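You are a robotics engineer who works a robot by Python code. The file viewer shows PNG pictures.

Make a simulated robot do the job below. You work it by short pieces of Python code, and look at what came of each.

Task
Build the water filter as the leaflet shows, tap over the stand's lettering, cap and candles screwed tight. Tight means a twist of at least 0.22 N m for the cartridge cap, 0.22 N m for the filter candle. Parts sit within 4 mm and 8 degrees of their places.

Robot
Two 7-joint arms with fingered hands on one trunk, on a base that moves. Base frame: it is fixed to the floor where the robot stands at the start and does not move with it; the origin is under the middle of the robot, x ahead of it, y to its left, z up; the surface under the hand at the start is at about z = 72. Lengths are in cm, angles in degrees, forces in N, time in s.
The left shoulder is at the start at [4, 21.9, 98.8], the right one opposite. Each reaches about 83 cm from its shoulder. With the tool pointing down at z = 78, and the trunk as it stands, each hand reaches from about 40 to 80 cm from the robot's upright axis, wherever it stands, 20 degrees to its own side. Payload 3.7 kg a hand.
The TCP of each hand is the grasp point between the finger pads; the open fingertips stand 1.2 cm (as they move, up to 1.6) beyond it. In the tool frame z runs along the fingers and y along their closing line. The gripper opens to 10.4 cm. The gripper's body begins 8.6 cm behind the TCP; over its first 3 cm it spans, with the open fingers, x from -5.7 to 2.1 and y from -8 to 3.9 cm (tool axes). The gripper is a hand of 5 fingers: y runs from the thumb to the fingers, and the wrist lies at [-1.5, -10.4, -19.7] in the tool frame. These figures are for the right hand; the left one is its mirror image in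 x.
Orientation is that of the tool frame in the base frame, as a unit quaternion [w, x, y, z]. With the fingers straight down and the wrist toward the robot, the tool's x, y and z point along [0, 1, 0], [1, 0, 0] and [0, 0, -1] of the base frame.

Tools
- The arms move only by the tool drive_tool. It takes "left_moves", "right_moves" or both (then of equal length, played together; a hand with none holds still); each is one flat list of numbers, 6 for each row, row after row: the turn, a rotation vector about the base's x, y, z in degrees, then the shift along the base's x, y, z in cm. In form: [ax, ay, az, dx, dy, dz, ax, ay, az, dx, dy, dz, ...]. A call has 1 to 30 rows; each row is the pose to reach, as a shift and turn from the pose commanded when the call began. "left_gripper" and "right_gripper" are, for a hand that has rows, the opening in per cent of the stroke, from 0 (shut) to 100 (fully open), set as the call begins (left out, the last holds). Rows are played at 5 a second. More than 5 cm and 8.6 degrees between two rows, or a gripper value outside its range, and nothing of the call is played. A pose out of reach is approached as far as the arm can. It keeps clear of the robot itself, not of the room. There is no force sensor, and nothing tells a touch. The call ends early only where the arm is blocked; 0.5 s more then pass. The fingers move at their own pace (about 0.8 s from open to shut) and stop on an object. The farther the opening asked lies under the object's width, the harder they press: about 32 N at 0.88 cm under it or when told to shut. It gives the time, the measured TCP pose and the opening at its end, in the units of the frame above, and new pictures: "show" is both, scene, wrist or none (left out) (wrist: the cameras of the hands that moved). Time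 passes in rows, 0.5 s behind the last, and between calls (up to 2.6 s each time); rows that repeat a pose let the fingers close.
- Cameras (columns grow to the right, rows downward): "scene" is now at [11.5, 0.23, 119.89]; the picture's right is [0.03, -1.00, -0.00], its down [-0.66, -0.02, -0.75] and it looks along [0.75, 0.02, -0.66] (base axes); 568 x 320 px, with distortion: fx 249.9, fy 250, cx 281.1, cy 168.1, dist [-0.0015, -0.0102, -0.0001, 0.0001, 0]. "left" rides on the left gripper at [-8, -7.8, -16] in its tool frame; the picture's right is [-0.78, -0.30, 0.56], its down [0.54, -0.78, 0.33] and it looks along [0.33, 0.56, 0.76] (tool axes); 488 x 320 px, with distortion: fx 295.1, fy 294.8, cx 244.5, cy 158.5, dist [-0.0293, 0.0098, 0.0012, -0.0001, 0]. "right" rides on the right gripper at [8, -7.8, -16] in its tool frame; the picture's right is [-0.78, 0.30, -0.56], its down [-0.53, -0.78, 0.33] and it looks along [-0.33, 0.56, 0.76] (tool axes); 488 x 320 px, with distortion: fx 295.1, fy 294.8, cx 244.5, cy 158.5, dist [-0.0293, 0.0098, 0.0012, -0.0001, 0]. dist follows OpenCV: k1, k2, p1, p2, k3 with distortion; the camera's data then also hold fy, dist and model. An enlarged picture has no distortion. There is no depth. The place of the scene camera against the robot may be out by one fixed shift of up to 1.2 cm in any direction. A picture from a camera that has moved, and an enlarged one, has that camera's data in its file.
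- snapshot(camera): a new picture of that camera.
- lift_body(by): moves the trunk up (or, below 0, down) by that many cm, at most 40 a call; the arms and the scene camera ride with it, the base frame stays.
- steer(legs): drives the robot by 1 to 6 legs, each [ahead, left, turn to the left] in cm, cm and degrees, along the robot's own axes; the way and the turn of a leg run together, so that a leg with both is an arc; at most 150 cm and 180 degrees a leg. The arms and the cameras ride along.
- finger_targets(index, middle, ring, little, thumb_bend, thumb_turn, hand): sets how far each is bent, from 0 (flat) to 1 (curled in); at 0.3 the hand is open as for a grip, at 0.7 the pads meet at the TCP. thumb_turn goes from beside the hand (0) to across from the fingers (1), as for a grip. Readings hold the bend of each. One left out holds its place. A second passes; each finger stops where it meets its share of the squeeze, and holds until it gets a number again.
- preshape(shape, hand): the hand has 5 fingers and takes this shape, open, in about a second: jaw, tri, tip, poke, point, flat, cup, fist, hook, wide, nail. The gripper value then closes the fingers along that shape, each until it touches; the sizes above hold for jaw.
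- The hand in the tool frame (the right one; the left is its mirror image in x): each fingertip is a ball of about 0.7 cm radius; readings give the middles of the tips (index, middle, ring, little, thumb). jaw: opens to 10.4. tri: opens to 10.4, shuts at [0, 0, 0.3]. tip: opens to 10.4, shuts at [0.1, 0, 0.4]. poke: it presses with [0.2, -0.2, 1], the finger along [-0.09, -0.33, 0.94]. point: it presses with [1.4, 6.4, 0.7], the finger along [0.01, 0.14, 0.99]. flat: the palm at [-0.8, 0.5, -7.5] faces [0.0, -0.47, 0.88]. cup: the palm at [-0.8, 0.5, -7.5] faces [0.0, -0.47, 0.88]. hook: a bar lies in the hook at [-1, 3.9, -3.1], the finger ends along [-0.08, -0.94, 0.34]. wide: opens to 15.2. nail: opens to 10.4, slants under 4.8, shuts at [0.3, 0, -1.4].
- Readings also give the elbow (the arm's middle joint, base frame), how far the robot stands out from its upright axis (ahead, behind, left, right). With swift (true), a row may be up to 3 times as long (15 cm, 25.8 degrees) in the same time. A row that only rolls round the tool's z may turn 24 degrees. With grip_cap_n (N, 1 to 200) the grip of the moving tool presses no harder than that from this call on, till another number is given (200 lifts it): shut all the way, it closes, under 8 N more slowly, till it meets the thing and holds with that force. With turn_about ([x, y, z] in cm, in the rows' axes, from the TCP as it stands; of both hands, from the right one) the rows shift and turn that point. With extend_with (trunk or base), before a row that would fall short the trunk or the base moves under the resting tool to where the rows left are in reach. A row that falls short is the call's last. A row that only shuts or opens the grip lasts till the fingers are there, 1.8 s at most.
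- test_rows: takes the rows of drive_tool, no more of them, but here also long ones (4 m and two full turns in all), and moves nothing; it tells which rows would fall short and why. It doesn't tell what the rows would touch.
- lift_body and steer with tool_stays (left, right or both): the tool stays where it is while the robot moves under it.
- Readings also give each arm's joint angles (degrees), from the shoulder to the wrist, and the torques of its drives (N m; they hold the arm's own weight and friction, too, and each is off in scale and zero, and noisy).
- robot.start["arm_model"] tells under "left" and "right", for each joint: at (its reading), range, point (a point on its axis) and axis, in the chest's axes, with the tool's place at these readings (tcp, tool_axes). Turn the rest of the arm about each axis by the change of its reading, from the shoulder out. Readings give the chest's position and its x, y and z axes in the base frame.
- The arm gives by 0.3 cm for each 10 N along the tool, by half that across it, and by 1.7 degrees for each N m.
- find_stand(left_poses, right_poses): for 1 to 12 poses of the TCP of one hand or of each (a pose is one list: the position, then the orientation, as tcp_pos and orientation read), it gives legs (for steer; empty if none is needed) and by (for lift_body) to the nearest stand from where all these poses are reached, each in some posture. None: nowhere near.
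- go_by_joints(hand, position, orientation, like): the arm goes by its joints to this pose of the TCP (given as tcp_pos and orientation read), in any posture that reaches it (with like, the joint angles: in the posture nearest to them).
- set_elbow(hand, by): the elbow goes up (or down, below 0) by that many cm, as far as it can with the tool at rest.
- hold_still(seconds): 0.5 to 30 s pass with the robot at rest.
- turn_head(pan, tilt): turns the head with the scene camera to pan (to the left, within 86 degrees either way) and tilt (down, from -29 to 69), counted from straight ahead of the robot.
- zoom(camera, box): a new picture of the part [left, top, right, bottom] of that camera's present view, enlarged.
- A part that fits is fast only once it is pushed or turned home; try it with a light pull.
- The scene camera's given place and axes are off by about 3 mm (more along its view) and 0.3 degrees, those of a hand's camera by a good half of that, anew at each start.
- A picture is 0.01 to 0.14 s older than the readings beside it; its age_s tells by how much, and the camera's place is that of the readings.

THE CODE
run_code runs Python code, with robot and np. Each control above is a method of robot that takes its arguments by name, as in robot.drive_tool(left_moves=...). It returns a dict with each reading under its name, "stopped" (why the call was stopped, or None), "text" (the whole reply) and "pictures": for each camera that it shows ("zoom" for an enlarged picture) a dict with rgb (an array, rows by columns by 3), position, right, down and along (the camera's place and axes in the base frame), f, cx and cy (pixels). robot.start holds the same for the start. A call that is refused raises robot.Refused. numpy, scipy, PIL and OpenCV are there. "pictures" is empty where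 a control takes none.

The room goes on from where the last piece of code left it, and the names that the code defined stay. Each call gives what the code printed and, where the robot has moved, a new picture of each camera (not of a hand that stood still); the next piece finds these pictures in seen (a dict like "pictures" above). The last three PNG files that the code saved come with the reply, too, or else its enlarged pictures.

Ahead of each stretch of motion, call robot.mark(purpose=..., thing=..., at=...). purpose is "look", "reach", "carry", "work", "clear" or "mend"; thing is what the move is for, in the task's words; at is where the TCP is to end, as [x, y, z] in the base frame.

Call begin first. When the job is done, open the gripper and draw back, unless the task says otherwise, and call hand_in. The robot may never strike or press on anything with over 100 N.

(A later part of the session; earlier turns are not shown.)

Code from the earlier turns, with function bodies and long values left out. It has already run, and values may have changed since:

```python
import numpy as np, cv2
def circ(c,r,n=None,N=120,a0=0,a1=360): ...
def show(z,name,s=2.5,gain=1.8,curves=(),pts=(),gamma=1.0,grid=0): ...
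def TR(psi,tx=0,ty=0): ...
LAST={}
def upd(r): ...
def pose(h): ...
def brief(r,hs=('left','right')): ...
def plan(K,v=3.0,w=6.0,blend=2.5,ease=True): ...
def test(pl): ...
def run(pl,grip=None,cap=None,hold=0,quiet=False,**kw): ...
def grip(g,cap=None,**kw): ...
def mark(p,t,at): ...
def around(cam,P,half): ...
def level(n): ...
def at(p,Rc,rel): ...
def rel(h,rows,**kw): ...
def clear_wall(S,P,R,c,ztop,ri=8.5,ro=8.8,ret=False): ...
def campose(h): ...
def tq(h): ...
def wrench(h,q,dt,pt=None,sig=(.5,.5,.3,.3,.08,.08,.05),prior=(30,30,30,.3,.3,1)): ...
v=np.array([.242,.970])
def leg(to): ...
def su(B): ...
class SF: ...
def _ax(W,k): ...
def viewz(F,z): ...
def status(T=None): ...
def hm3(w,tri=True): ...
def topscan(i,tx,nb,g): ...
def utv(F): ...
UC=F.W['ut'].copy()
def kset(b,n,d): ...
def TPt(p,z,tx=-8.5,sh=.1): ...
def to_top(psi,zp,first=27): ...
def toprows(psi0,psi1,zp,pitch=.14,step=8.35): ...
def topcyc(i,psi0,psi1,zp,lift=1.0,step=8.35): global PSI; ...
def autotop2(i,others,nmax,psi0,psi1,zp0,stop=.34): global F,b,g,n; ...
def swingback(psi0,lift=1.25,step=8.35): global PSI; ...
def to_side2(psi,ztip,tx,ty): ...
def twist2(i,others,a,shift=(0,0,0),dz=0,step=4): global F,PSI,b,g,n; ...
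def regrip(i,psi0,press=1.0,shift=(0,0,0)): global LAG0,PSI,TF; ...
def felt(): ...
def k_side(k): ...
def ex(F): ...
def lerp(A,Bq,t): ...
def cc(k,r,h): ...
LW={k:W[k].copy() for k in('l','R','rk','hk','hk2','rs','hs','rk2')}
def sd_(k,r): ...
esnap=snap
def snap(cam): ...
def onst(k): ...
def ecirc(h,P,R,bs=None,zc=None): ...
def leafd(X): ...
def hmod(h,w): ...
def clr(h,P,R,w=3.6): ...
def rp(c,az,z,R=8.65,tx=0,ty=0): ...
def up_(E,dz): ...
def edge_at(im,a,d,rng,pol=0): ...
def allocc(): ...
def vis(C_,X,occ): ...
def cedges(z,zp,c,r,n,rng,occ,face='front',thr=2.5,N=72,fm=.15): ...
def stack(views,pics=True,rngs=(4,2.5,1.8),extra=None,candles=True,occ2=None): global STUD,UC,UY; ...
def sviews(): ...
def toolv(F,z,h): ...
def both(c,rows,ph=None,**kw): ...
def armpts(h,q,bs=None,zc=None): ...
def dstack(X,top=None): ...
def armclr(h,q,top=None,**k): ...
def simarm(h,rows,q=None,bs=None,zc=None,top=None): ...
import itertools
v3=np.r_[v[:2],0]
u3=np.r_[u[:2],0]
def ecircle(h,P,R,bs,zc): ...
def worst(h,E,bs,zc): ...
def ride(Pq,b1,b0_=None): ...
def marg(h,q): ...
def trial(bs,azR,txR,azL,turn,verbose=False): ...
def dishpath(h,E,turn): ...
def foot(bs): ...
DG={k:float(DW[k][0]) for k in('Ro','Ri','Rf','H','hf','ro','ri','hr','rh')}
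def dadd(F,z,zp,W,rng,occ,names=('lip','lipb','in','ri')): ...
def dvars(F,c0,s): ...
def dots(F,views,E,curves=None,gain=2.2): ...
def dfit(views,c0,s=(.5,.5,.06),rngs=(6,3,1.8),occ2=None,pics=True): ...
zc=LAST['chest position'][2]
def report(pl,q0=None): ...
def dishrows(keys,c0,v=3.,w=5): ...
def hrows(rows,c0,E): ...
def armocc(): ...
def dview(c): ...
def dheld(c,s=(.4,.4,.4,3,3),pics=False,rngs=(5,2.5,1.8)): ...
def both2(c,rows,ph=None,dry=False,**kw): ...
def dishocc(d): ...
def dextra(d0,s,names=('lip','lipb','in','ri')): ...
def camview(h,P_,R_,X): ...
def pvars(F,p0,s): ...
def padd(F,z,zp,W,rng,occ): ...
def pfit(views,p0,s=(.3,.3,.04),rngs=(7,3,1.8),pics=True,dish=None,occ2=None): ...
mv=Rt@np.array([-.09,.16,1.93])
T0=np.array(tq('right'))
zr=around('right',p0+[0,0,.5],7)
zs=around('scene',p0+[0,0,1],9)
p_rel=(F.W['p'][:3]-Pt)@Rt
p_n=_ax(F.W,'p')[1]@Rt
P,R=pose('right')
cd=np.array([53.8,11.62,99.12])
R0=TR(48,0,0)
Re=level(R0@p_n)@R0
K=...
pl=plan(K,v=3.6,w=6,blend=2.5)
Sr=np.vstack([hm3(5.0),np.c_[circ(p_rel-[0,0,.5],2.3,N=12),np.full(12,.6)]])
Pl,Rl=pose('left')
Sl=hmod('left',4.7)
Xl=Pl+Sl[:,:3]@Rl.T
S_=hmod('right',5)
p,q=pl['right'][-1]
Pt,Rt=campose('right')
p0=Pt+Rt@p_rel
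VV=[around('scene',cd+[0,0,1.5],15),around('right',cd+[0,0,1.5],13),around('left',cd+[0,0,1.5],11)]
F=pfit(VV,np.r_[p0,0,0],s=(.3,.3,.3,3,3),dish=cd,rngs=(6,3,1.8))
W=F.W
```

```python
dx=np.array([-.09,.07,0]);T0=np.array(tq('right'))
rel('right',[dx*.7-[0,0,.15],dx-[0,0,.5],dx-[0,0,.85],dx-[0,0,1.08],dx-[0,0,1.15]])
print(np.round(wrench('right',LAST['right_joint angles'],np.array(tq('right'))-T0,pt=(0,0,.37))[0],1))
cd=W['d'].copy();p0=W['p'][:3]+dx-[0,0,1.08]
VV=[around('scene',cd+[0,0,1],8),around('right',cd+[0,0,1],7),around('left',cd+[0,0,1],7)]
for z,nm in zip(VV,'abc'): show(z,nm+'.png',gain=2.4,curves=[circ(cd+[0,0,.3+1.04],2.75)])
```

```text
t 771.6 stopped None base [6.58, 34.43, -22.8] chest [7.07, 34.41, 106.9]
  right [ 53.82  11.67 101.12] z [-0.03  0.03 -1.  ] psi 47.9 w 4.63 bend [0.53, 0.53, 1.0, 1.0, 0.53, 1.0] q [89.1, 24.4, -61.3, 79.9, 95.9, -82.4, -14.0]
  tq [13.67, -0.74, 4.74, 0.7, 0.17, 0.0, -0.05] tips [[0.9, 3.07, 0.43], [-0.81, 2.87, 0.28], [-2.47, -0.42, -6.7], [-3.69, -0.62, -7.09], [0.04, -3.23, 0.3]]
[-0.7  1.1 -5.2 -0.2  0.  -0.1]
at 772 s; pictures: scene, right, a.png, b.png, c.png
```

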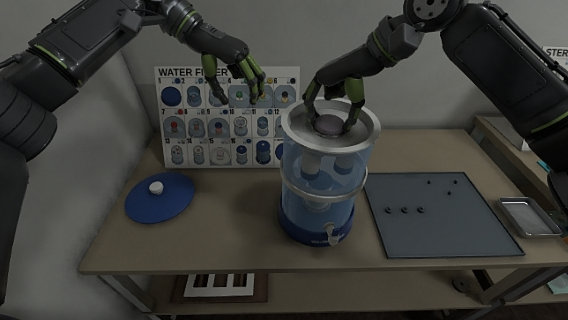

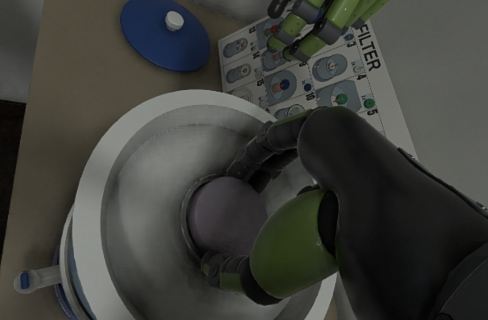

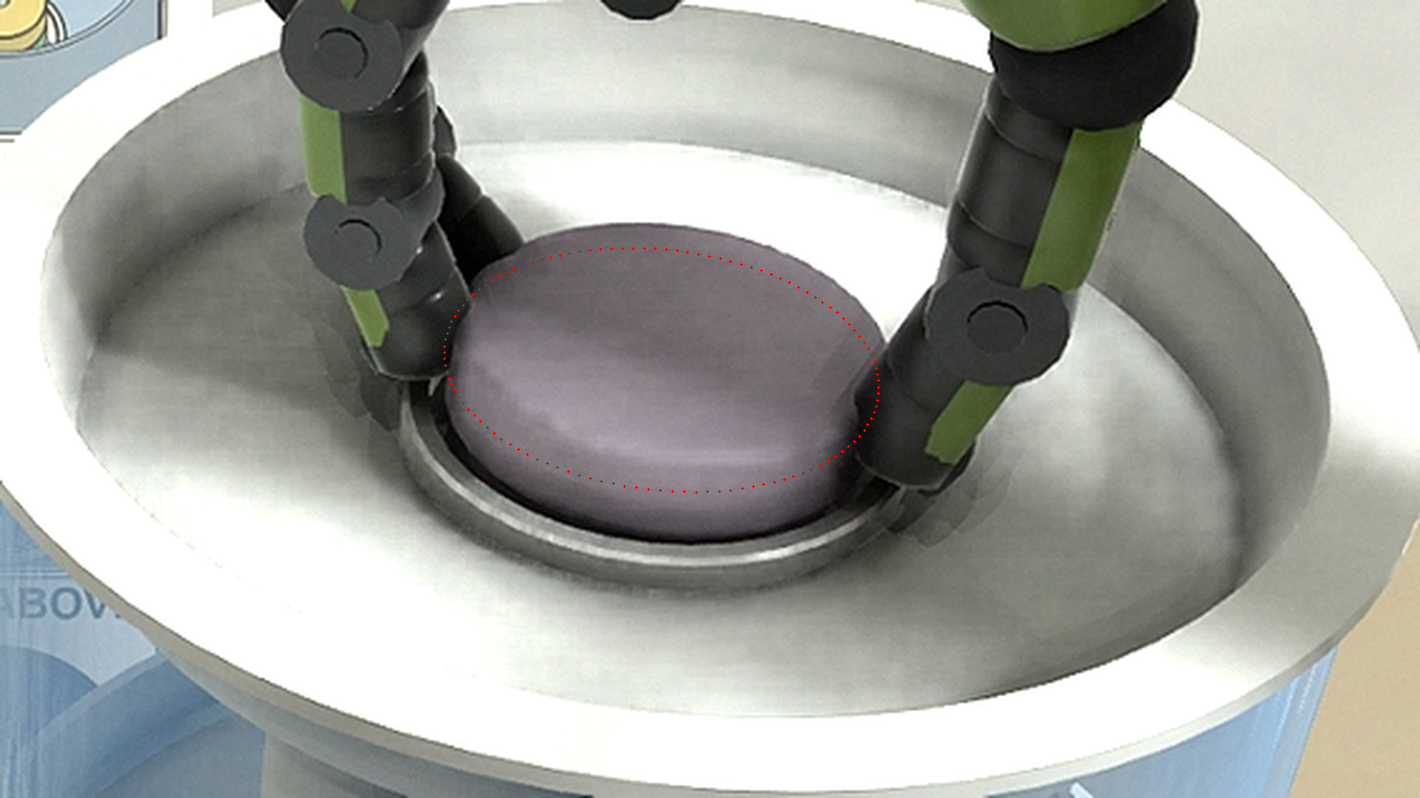

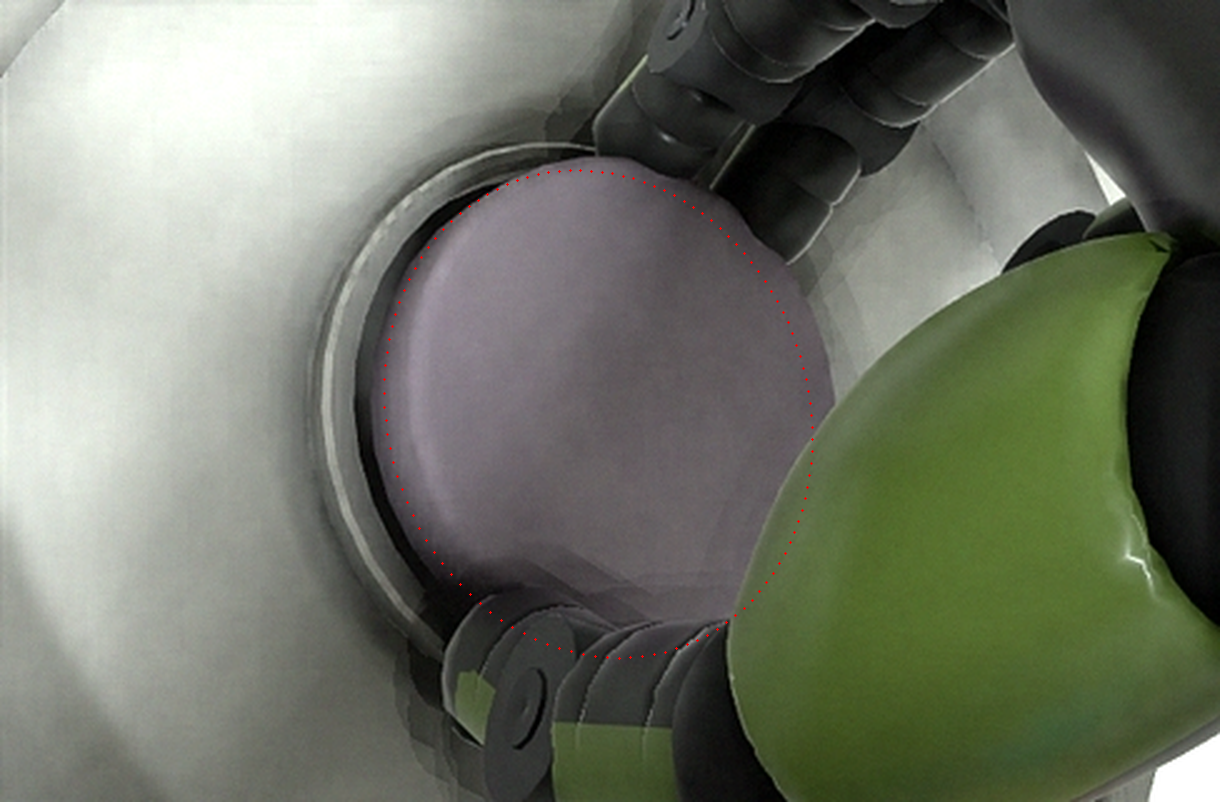

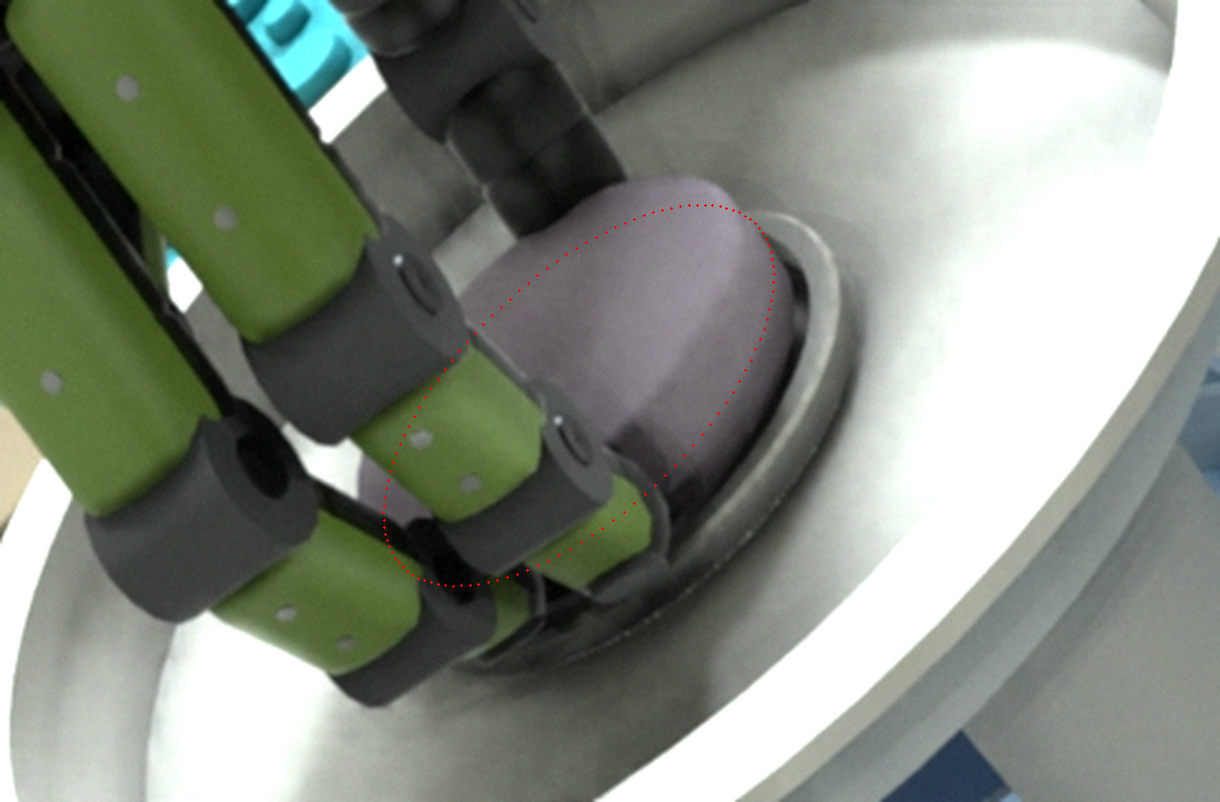

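```python
VV=[around('scene',cd+[0,0,1.5],15),around('right',cd+[0,0,1.5],13),around('left',cd+[0,0,1.5],11)]
RO=np.c_[circ(cd+[0,0,.55],3.1,N=70),np.full(70,.22)]
F=pfit(VV,np.r_[cd+[0,0,.66],0,0],s=(.3,.3,.3,3,3),dish=cd,rngs=(4,2.5,1.8),occ2=RO);W=F.W;print('ring centre - pad',W['d']-W['p'][:3])
```

```text
pad [53.66 11.7  99.79 -0.67  1.49] {'pr': np.float64(2.79), 'ph': np.float64(1.07), 'pb': np.float64(0.03)} dish [53.7  11.73 99.14] cost 53
ring centre - pad [ 0.04  0.03 -0.65]
at 772 s; pictures: a.png, b.png, c.png
```

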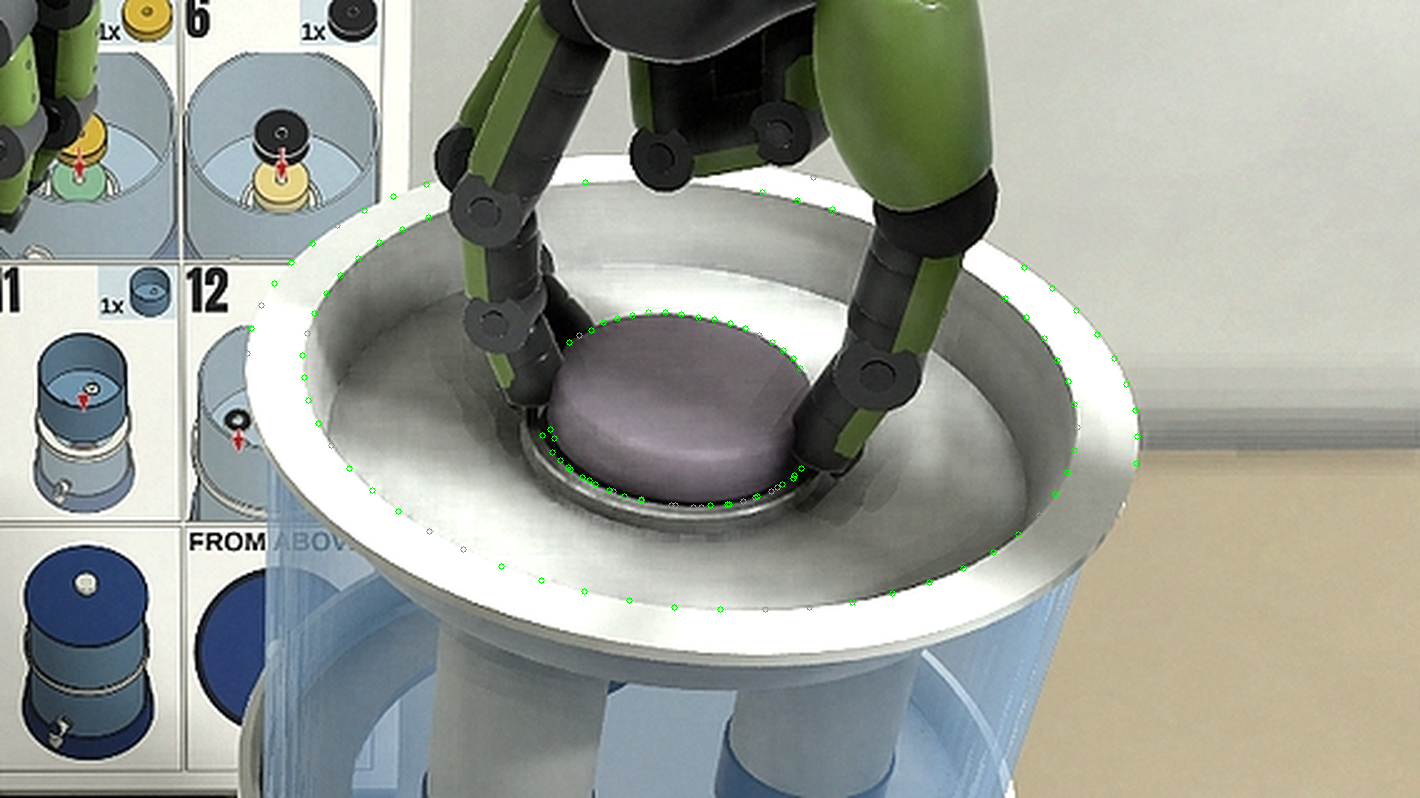

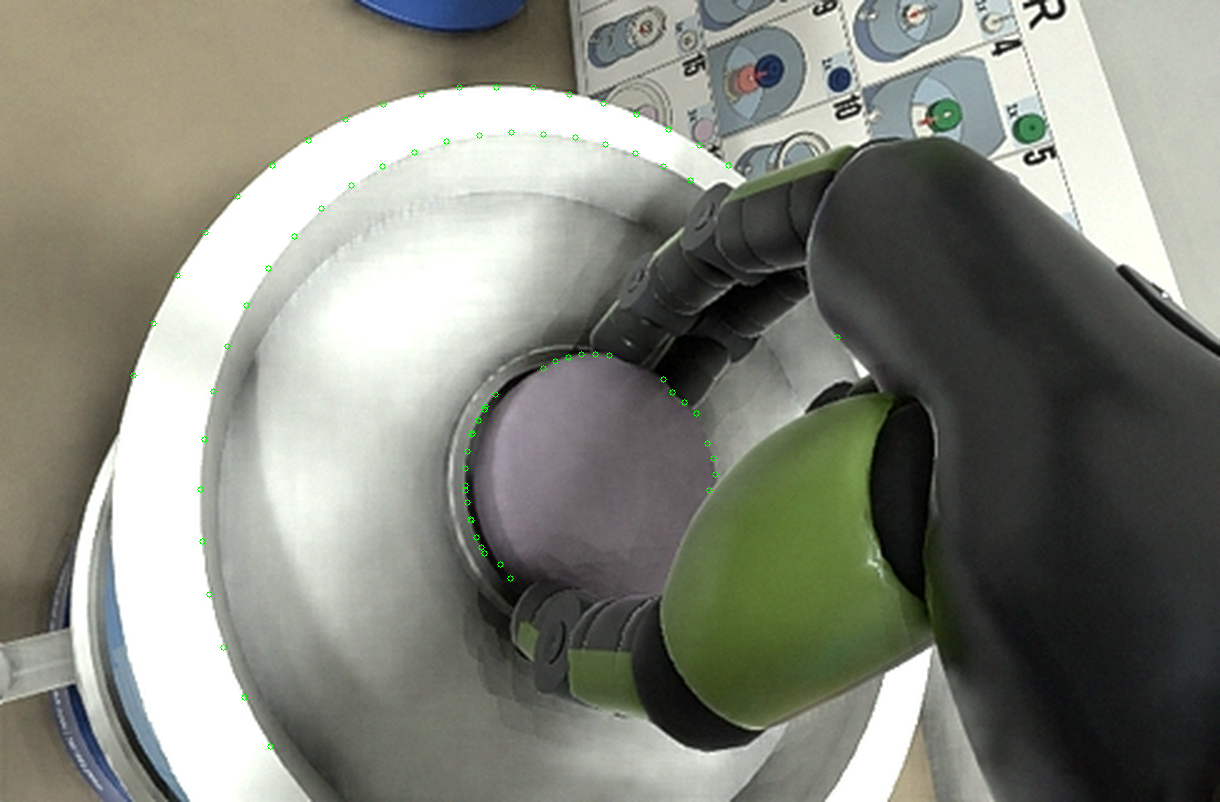

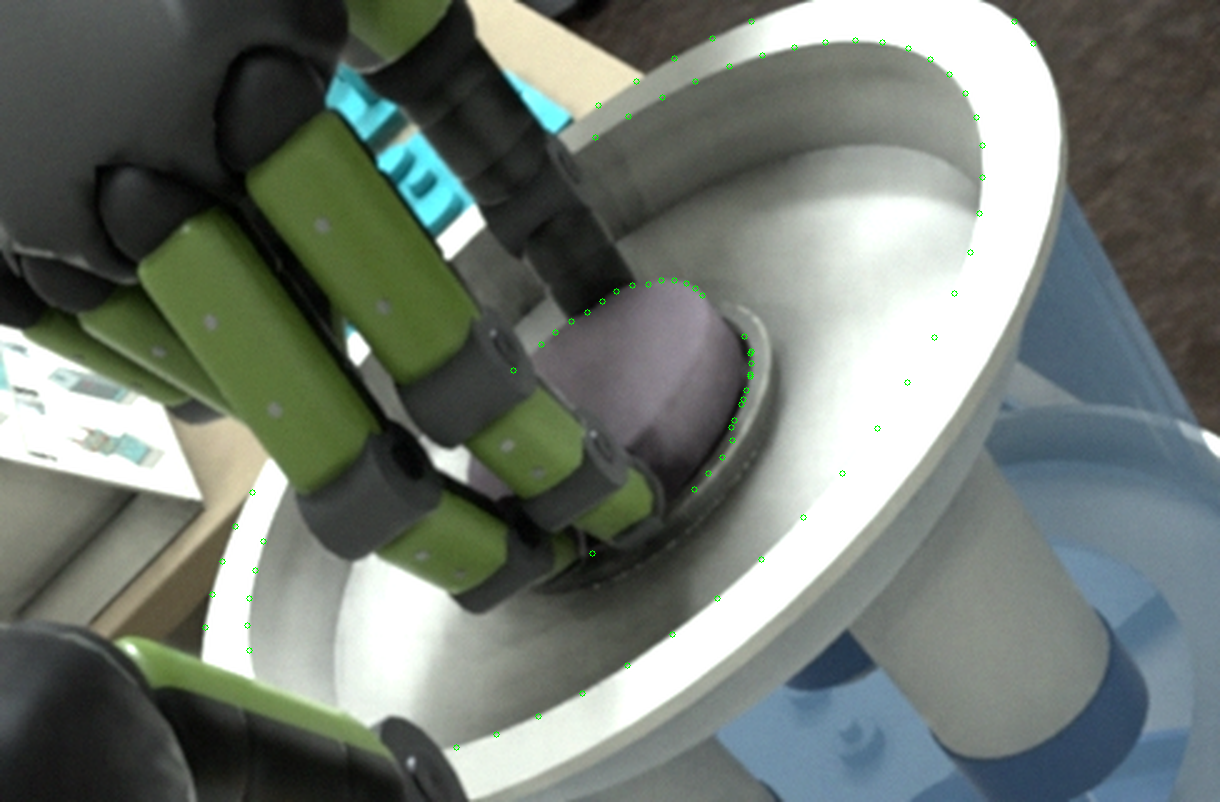

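```python
mark('clear','pad',pose('right')[0]+[0,0,3.5])
rel('right',[[0,0,.08],[0,0,.16],[0,0,.3],[0,0,1.2],[0,0,2.6],[0,0,3.5]],right_gripper=58)
VV=[around('scene',cd+[0,0,1],8),around('right',cd+[0,0,1],7),around('left',cd+[0,0,1],7)]
for z,nm in zip(VV,'abc'): show(z,nm+'.png',gain=2.2,curves=[circ(cd+[0,0,.3+1.04],2.75)])
```

```text
t 773.9 stopped None base [6.58, 34.43, -22.8] chest [7.11, 34.39, 106.89]
  right [ 53.71  11.58 104.46] z [-0.04  0.03 -1.  ] psi 47.9 w 6.14 bend [0.46, 0.47, 0.95, 0.96, 0.46, 0.99] q [92.9, 22.6, -59.9, 76.3, 97.5, -86.1, -13.9]
  tq [16.89, -0.79, 6.34, 0.48, 0.38, 0.65, -0.07] tips [[0.88, 3.74, 0.45], [-0.9, 3.7, 0.51], [-2.52, -0.71, -5.5], [-3.65, -0.77, -6.21], [0.15, -3.86, 0.32]]
at 774 s; pictures: scene, right, a.png, b.png, c.png
```

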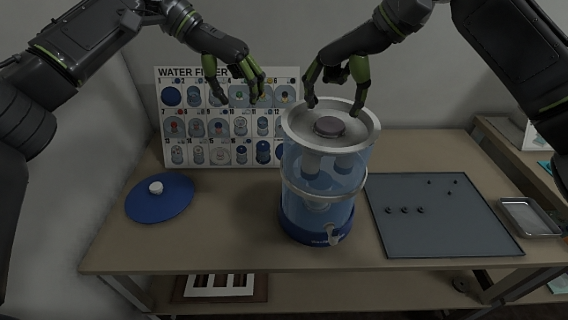

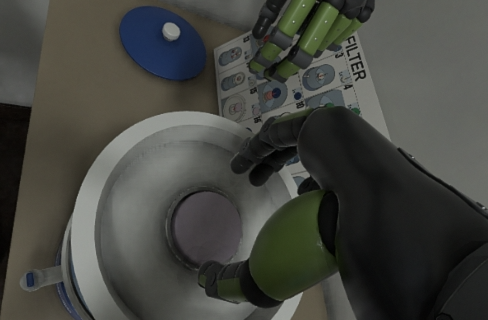

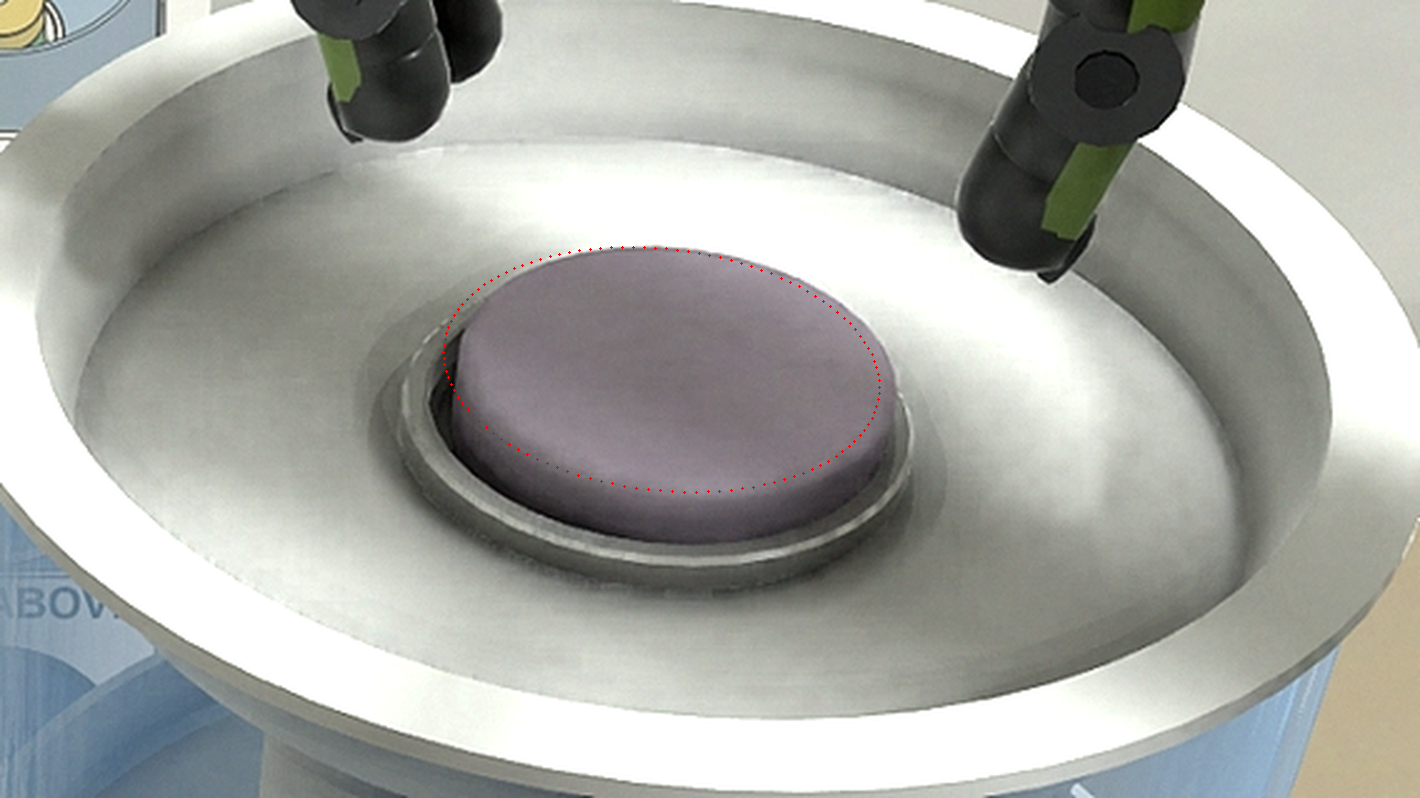

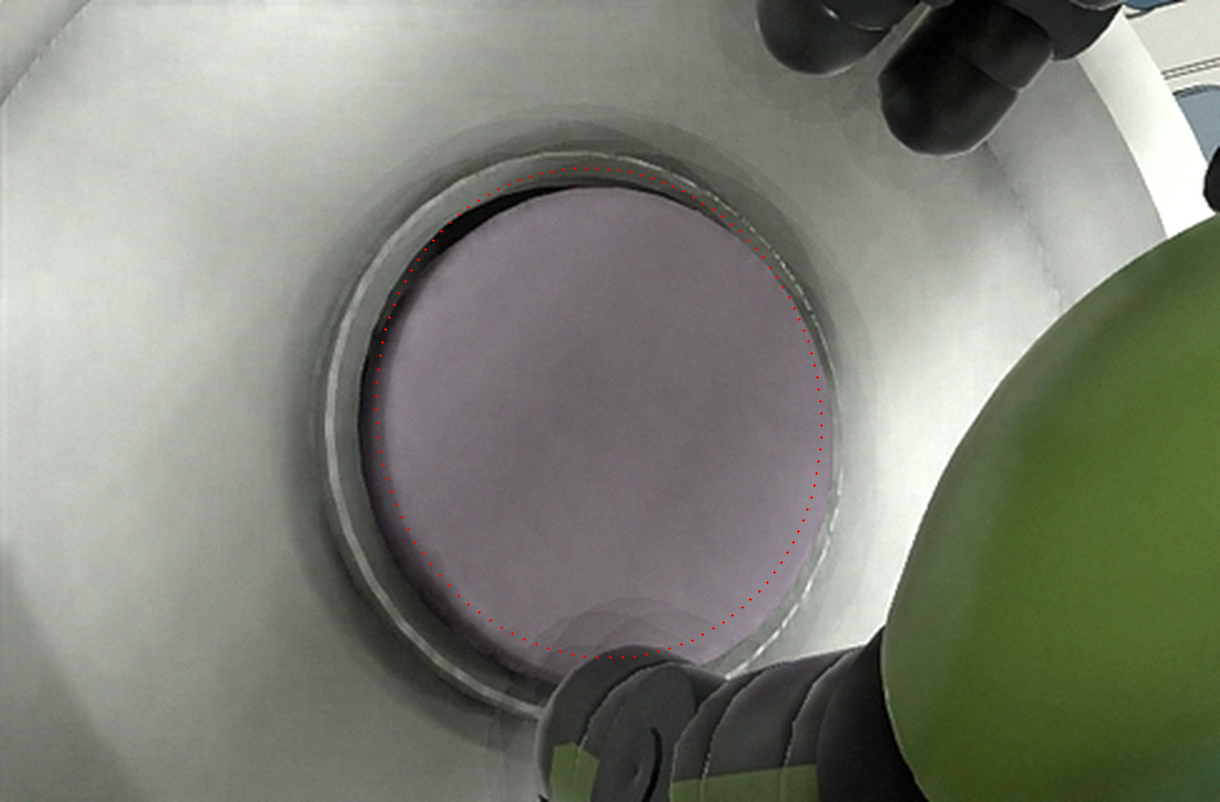

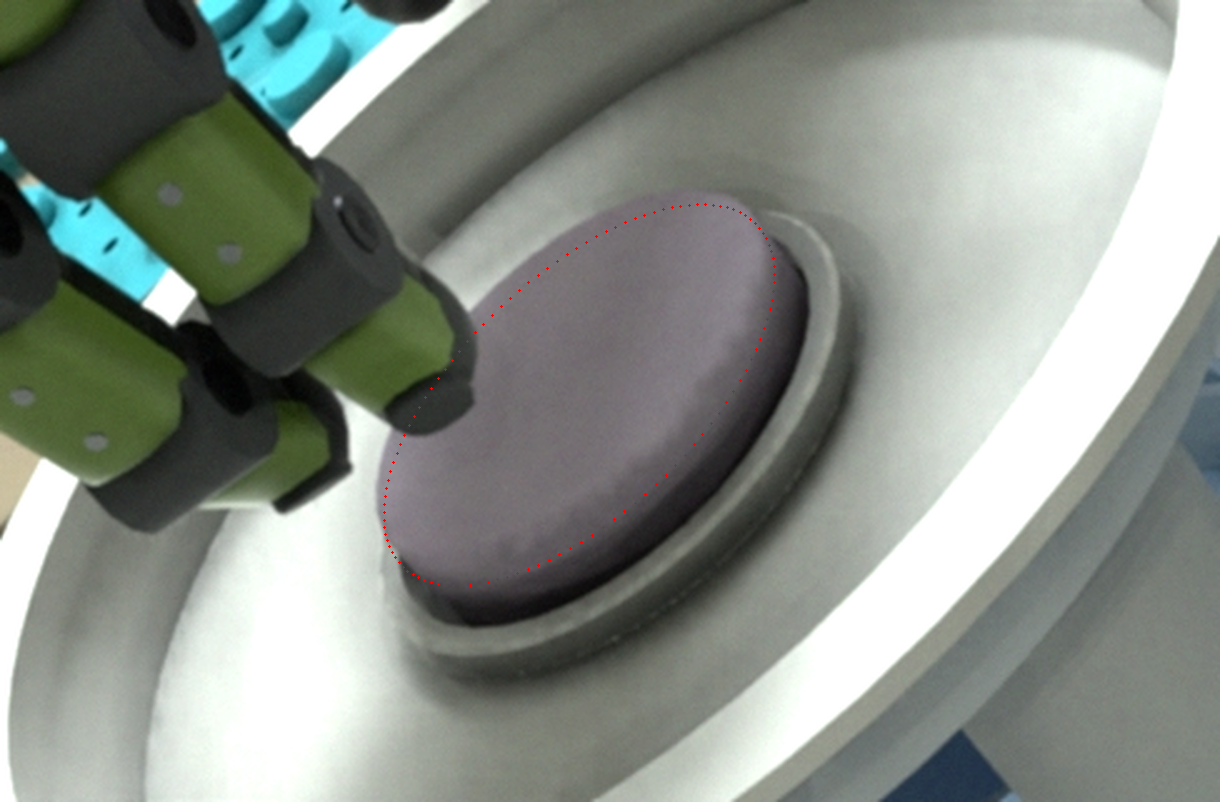

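```python
V2=[around('scene',cd+[0,0,1.5],15),around('right',cd+[0,0,1.5],13),around('left',cd+[0,0,1.5],11)]
F=dfit(V2,np.r_[cd,0,0],s=(.3,.3,.2,1,1),rngs=(4,2.5,1.8),pics=False,occ2=np.vstack([np.c_[circ(cd+[0,0,.8],r,N=N),np.full(N,.75)] for r,N in((2.3,24),(1.3,12),(.4,4))]))
pvars(F,np.r_[cd+[0,-.15,.3],0,0],(.3,.3,.3,5,5));F.S['ph'][:]=.01;F.S['pr'][:]=.01
F.add(VV[0],'ci',esnap(VV[0],[(475,305),(530,268),(600,250),(660,247),(730,256),(800,281),(860,322),(890,365)],2),cc('p','pr','ph'),name='pt')
F.add(VV[1],'ci',esnap(VV[1],[(450,245),(520,200),(600,187),(680,203),(750,245),(805,315),(830,400),(828,500),(795,590),(740,650)],2),cc('p','pr','ph'),name='pt')
F.add(VV[2],'ci',esnap(VV[2],[(490,292),(560,237),(620,205),(680,190),(725,197),(752,218)],2),cc('p','pr','ph'),name='pt')
F.add(VV[2],'ci',esnap(VV[2],[(388,432),(379,470),(380,510)],2),cc('p','pr','ph'),name='pt')
W=F.solve(quiet=tuple(DG)+('Hb',));print('pad - dish',W['p'][:3]-W['d'][:3],'(floor 0.30)')
```

```text
dish [53.74 11.65 99.17  0.08 -0.01] H 2.17 Hb 1.98 Ro 9.23 cost 35
cost 52.0 n 276
  d [53.73 11.63 99.19  0.11  0.03] +- [0.07 0.08 0.08 0.1  0.11]
  p [53.63 11.51 99.58  0.44  1.37] +- [0.07 0.08 0.08 0.37 0.48]
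  pr [2.75] +- [0.01]
  ph [1.02] +- [0.01]
  pb [0.08] +- [0.04]
  worst [(1.8, 'right', 'pt'), (0.9, 'scene', 'lipb'), (0.9, 'left', 'lipb'), (0.8, 'right', 'lipb'), (0.7, 'scene', 'ri')]
pad - dish [-0.1  -0.11  0.39] (floor 0.30)
at 774 s; pictures: 2005_zoom.png, 2007_zoom.png, 2009_zoom.png
```

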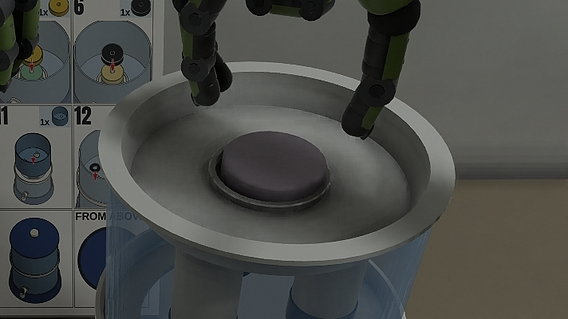

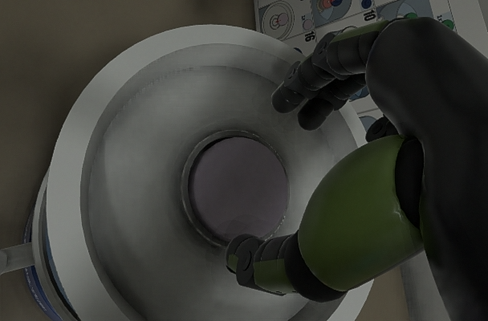

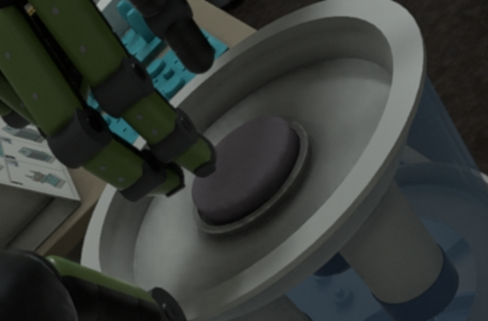

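```python
cd=W['d'][:3].copy();LC=LW['l'].copy();KZ=76.55
def lidpath(ps,pe):
    return [(np.r_[LC[:2],KZ],TR(ps,0,0)),(np.r_[LC[:2]+[-1,-2],85],TR(ps,0,0)),(np.array([66,42,97.]),TR(ps-5,0,0)),(np.array([62,33,108.]),TR((2*ps+pe)/3,0,0)),(np.r_[cd[:2],107.5],TR(pe,0,0))]
res=[];b0=np.array(LAST['robot x, y, heading'])
for ub,vb,hd,ps in itertools.product((-6,-2,2),(14,17,20,23,26,29),(-22.8,-15,-8,0),(-20,0,20)):
    bs_=np.r_[(ub*u3+vb*v3)[:2],hd];w_=[worst('left',E,bs_,zc) for E in lidpath(ps,-55)]
    if any(x is None for x in w_): continue
    vm=max(x[1] for x in w_)
    if vm<71.5: res.append((np.hypot(*(bs_[:2]-b0[:2]))+.4*abs(hd-b0[2]),ub,vb,hd,ps,vm))
for x in sorted(res)[:16]: print(np.round(x,1))
```

```text
[ 12.7  -6.   23.  -22.8  20.   71.2]
[ 15.   -2.   20.  -22.8 -20.   71.2]
[ 15.   -2.   20.  -22.8   0.   71. ]
[ 15.   -2.   20.  -22.8  20.   70.4]
[ 15.5  -6.   20.  -22.8 -20.   69.6]
[ 15.5  -6.   20.  -22.8   0.   69.5]
[ 15.5  -6.   20.  -22.8  20.   68.7]
[ 15.8  -6.   23.  -15.    0.   71.4]
[ 15.8  -6.   23.  -15.   20.   70.2]
[15.8 -6.  26.  -8.  20.  71.1]
[16.4 -6.  29.   0.  20.  70.7]
[17.9 -2.  23.  -8.  20.  71.3]
[ 18.   -2.   17.  -22.8 -20.   68.2]
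[ 18.   -2.   17.  -22.8   0.   68.2]
[ 18.   -2.   17.  -22.8  20.   67.7]
[ 18.1  -2.   20.  -15.  -20.   70.8]
at 774 s; pictures: none, as the robot has not moved
```

```python
BS=np.r_[(-2*u3+18*v3)[:2],-22.8];lg=[float(x) for x in leg(BS)];print(BS,lg,ride(pose('right'),BS)[0],worst('left',pose('left'),BS,zc))
print(simarm('left',[pose('left')],bs=BS)[0][0].round())
mark('reach','lid',np.r_[LC[:2],KZ]);r=upd(robot.steer(legs=[lg],tool_stays='left'));brief(r,['right','left']);bs=LAST['robot x, y, heading'];zc=LAST['chest position'][2]
print(np.array(LAST['left_elbow'][:2])@v,LAST['right_elbow'])
```

```text
[  2.42  17.94 -22.8 ] [2.5499437950348525, -16.811450819074576, 0.0] [ 49.55  -4.91 104.46] None
[  98.   44.  -75.   41.  129. -107.  -80.]
t 778.1 stopped None base [2.46, 18.38, -22.8] chest [2.83, 17.89, 106.63]
  right [ 49.47  -4.79 104.49] z [-0.04  0.03 -1.  ] psi 48.0 w 6.14 bend [0.46, 0.47, 0.95, 0.96, 0.46, 0.99] q [93.1, 22.5, -59.8, 76.1, 97.6, -86.3, -13.9]
  left [ 64.02  27.34 102.38] z [-0.09 -0.18 -0.98] psi -114.8 w 4.74 bend [0.52, 0.51, 0.95, 0.96, 0.5, 1.0] q [97.9, 45.1, -73.3, 43.6, 128.6, -106.7, -77.9]
56.507020000000004 [21.36, -25.17, 109.6]
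at 778 s; pictures: scene, right
```

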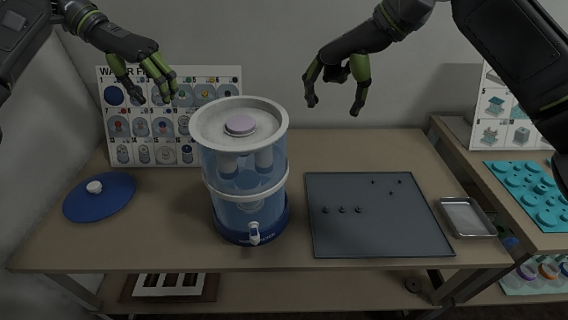

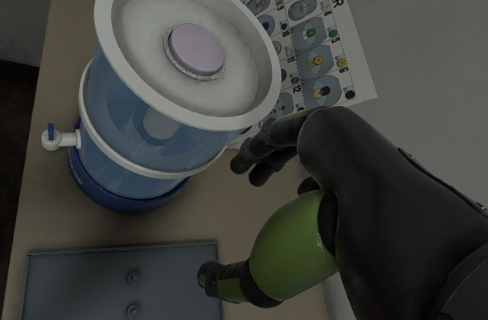

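```python
LG={k:float(LW[k][0]) for k in('R','rk','hk','hk2','rs','hs','rk2')};print(LG)
def lvars(F,l0,s):
    F.var('l',l0,np.array(s))
    for k,x in LG.items(): F.var(k,x,.05 if k[0] in'Rr' else .12)
    F.var('hb',-.25,.08)
def ladd(F,z,zp,W,rng,occ,names=('rim','rimb','kb','kt')):
    e=[];c,_,n_=cc('l','rk','hk')(W);ko=np.array([[*(c+n_*.5),1.8]])
    for nm,fn,face,N in(('rim',cc('l','R',0),'back',60),('rimb',cc('l','R','hb'),'front',60),('kb',cc('l','rk','hk'),'front',20),('kt',cc('l','rk2','hk2'),'back',20)):
        if nm not in names: continue
        c,r_,n_=fn(W);q=cedges(z,zp,c,r_,n_,rng,np.vstack([occ,ko]) if nm[0]=='r' else occ,face,thr=2.0,N=N,fm=.1)
        if len(q)>2: F.add(z,'ci',q,fn,sig=.7*max(1,len(q)/8)**.5,name=nm,sc=1);e.append(q)
    return e
def lfit(views,l0,s=(.6,.6,.15),rngs=(10,4,2),pics=True,occ2=None):
    import io,contextlib
    occ=allocc();occ[:,3]-=.15;occ=occ if occ2 is None else np.vstack([occ,occ2]);F0=None;W={'l':np.array(l0,float),'hb':np.array([-.25]),**{k:np.array([x]) for k,x in LG.items()}}
    for it,rng in enumerate(rngs):
        F=SF();lvars(F,l0,s);E={id(z):ladd(F,z,z if F0 is None else viewz(F0,z),W,rng,occ) for z in views}
        with contextlib.redirect_stdout(io.StringIO()): W=F.solve()
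        F0=F
    print('lid',W['l'],{k:round(float(W[k][0]),2) for k in list(LG)+['hb']},'cost %.0f'%(sum((p**2).sum() for p in F.parts(W))/2))
    if pics: dots(F,views,E)
    return F
F=lfit([around('scene',LC,19)],LC);LC2=F.W['l'].copy()
P,R=pose('right');Pl,Rl=pose('left');HL=(np.r_[LC2[:2],79.2],TR(-10,0,0));HR=(np.array([48.5,-9,99.]),TR(60,-16,0))
print(camview('right',*HR,np.r_[cd[:2],102]),HR[0]+HR[1]@[8,-7.8,-16],clr('right',*HR,w=6.1))
pll=plan({'left':[(np.array([65.5,33,101.]),TR(-85,-7,0)),(np.array([67.5,41,95.5]),TR(-42,-2,0)),(np.array([69.3,49.5,86.5]),TR(-15,0,0)),up_(HL,2.5),HL]},v=3.2,w=7.5,blend=2.5)['left']
pr=plan({'right':[HR]},v=1.0,w=2.5)['right'];pl={'left':pll,'right':pr+[pr[-1]]*(len(pll)-len(pr))};print(len(pll),len(pr),test(pl)[:30]);report(pl)
print('hand v max',[round(float(((p+hmod('left',4.7)[:,:3]@q.T)@v3+hmod('left',4.7)[:,3]).max())) for p,q in pll],'leaf',min(clr('left',p,q,w=4.7)['leaf'] for p,q in pll))
```

```text
{'R': 9.290507286962354, 'rk': 1.704492516045066, 'hk': 2.791579446828153, 'hk2': 3.894084244689571, 'rs': 1.088102608302391, 'hs': 1.5208530506702949, 'rk2': 1.657545562451993}
lid [70.04 52.2  72.98] {'R': 9.27, 'rk': 1.71, 'hk': 2.72, 'hk2': 3.8, 'rs': 1.09, 'hs': 1.52, 'rk2': 1.64, 'hb': -0.13} cost 4
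[241.  17.  34.] [ 35.62 -15.31 112.23] {'leaf': 34.4, 'stack': 6.9, 'knob': 62.6, 'lid': 57.1}
19 11 every row is in reach
left fin
left arm-stack [25, 25, 26, 27, 27, 28, 28, 28, 29, 29, 29, 30, 31, 32, 33, 34, 35, 35, 35] worst 23.1 | v [57, 58, 60, 62, 63, 65, 66, 67, 67, 68, 68, 69, 69, 69, 70, 70, 69, 69, 69] worst 69.5 | marg [9, 12, 18, 23, 27, 32, 36, 40, 43, 46, 49, 52, 55, 58, 58, 56, 54, 53, 52] err 0.01
   hand-stack [6, 7, 8, 9, 11, 12, 13, 15, 16, 18, 20, 19, 19, 19, 20, 21, 22, 22, 22] {'leaf': 10.4, 'stack': 22.1, 'knob': 1.1, 'lid': 4.4}
right arm-stack [24, 24, 24, 24, 24, 24, 25, 25, 25, 25, 25, 25, 25, 25, 25, 25, 25, 25, 25] worst 27.2 | v  worst -11.8 | marg [28, 29, 30, 32, 33, 34, 35, 36, 37, 37, 37, 37, 37, 37, 37, 37, 37, 37, 37] err 0.01
   hand-stack [5, 5, 5, 6, 6, 6, 7, 7, 7, 8, 8, 8, 8, 8, 8, 8, 8, 8, 8] {'leaf': 35.1, 'stack': 7.8, 'knob': 63.5, 'lid': 58.0}
hand v max [62, 63, 64, 65, 66, 67, 68, 68, 68, 69, 69, 70, 70, 71, 72, 73, 74, 74, 74] leaf 10.0
at 778 s; pictures: scene, a.png
```

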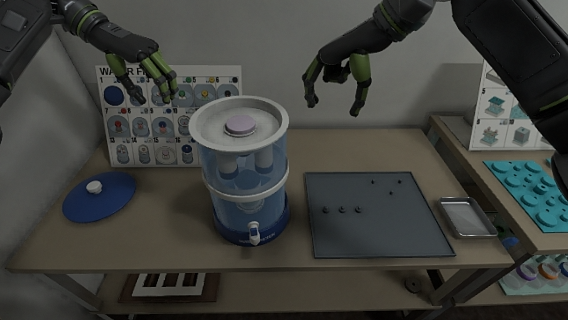

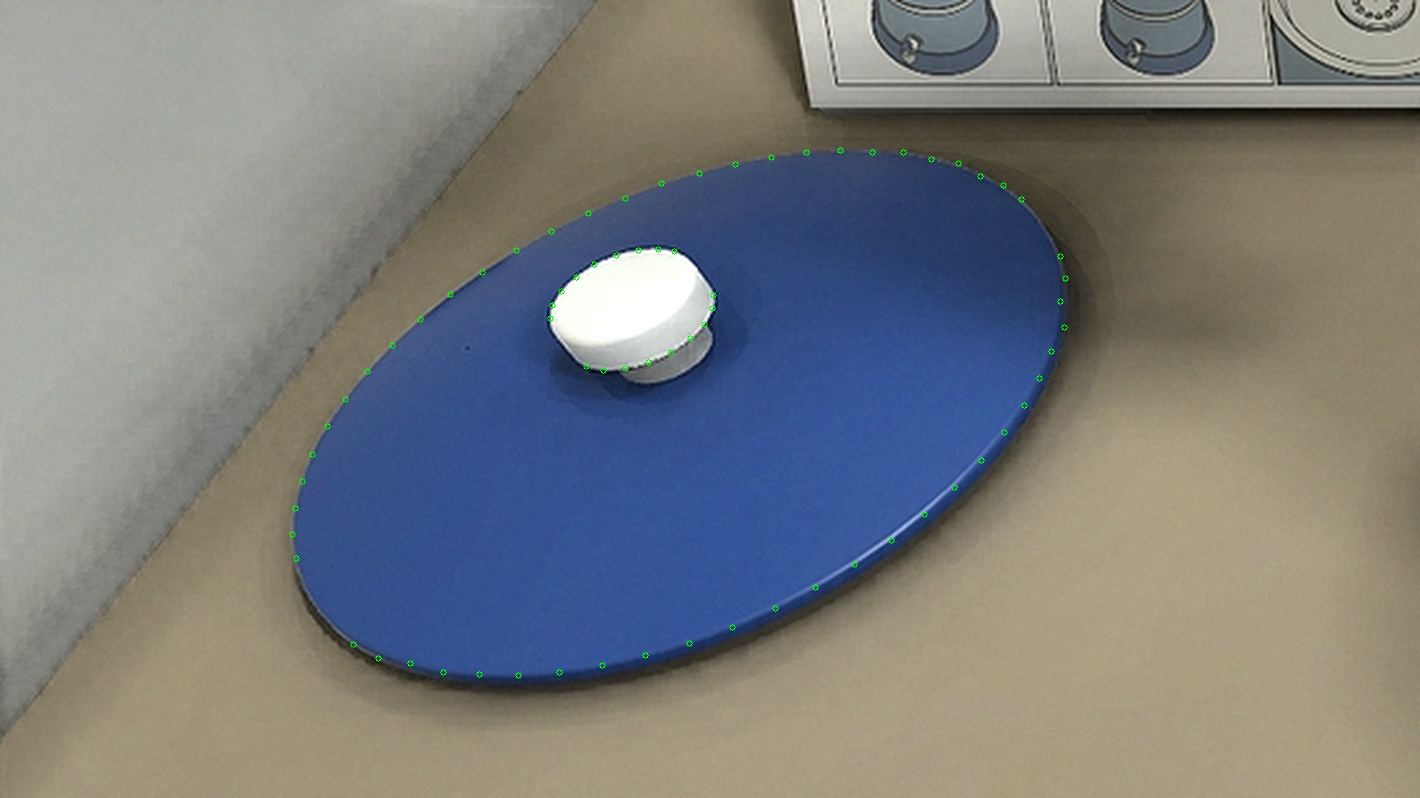

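```python
HR=(np.array([49.5,-8,102.]),TR(56,-24,0));print(camview('right',*HR,np.r_[cd[:2],102]),HR[0]+HR[1]@[8,-7.8,-16],clr('right',*HR,w=6.1))
pr=plan({'right':[HR]},v=1.0,w=2.5)['right'];pl={'left':pll,'right':pr+[pr[-1]]*(len(pll)-len(pr))};t_=test(pl);print(t_[:30]);assert t_.startswith('every row')
mark('reach','lid',np.r_[LC2[:2],KZ]);r=run(pl);print(np.array(LAST['left_elbow'][:2])@v)
VV=[around('left',LC2+[0,0,2],13),around('scene',LC2+[0,0,2],19)];F=lfit(VV,LC2,s=(.3,.3,.15),rngs=(7,3,2));Pt,Rt=toolv(F,VV[0],'left');print(Pt,pose('left')[0],'knob bottom in tool',(cc('l','rk','hk')(F.W)[0]-Pt)@Rt)
```

```text
[195.  54.  34.] [ 35.24 -14.83 113.44] {'leaf': 34.8, 'stack': 6.6, 'knob': 62.9, 'lid': 57.8}
every row is in reach
left fin
t 783.0 stopped None base [2.47, 18.39, -22.8] chest [2.76, 18.13, 106.85]
  left [70.06 51.88 79.32] z [-0.  0. -1.] psi -10.0 w 4.74 bend [0.52, 0.51, 0.95, 0.96, 0.5, 1.0] q [75.5, 82.5, -87.5, 79.9, 81.0, -41.9, 14.9]
  right [ 49.39  -8.11 101.91] z [ 0.23  0.33 -0.92] psi 55.6 w 6.14 bend [0.46, 0.47, 0.95, 0.96, 0.46, 0.99] q [74.7, 33.4, -46.6, 83.9, 106.0, -71.4, -34.0]
68.92902
lid [69.87 52.06 72.98] {'R': 9.26, 'rk': 1.71, 'hk': 2.74, 'hk2': 3.79, 'rs': 1.09, 'hs': 1.52, 'rk2': 1.67, 'hb': -0.11} cost 10
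[69.97 51.94 79.34] [70.06 51.88 79.32] knob bottom in tool [ 0.1  -0.11  3.62]
at 783 s; pictures: scene, right, left, a.png, b.png
```

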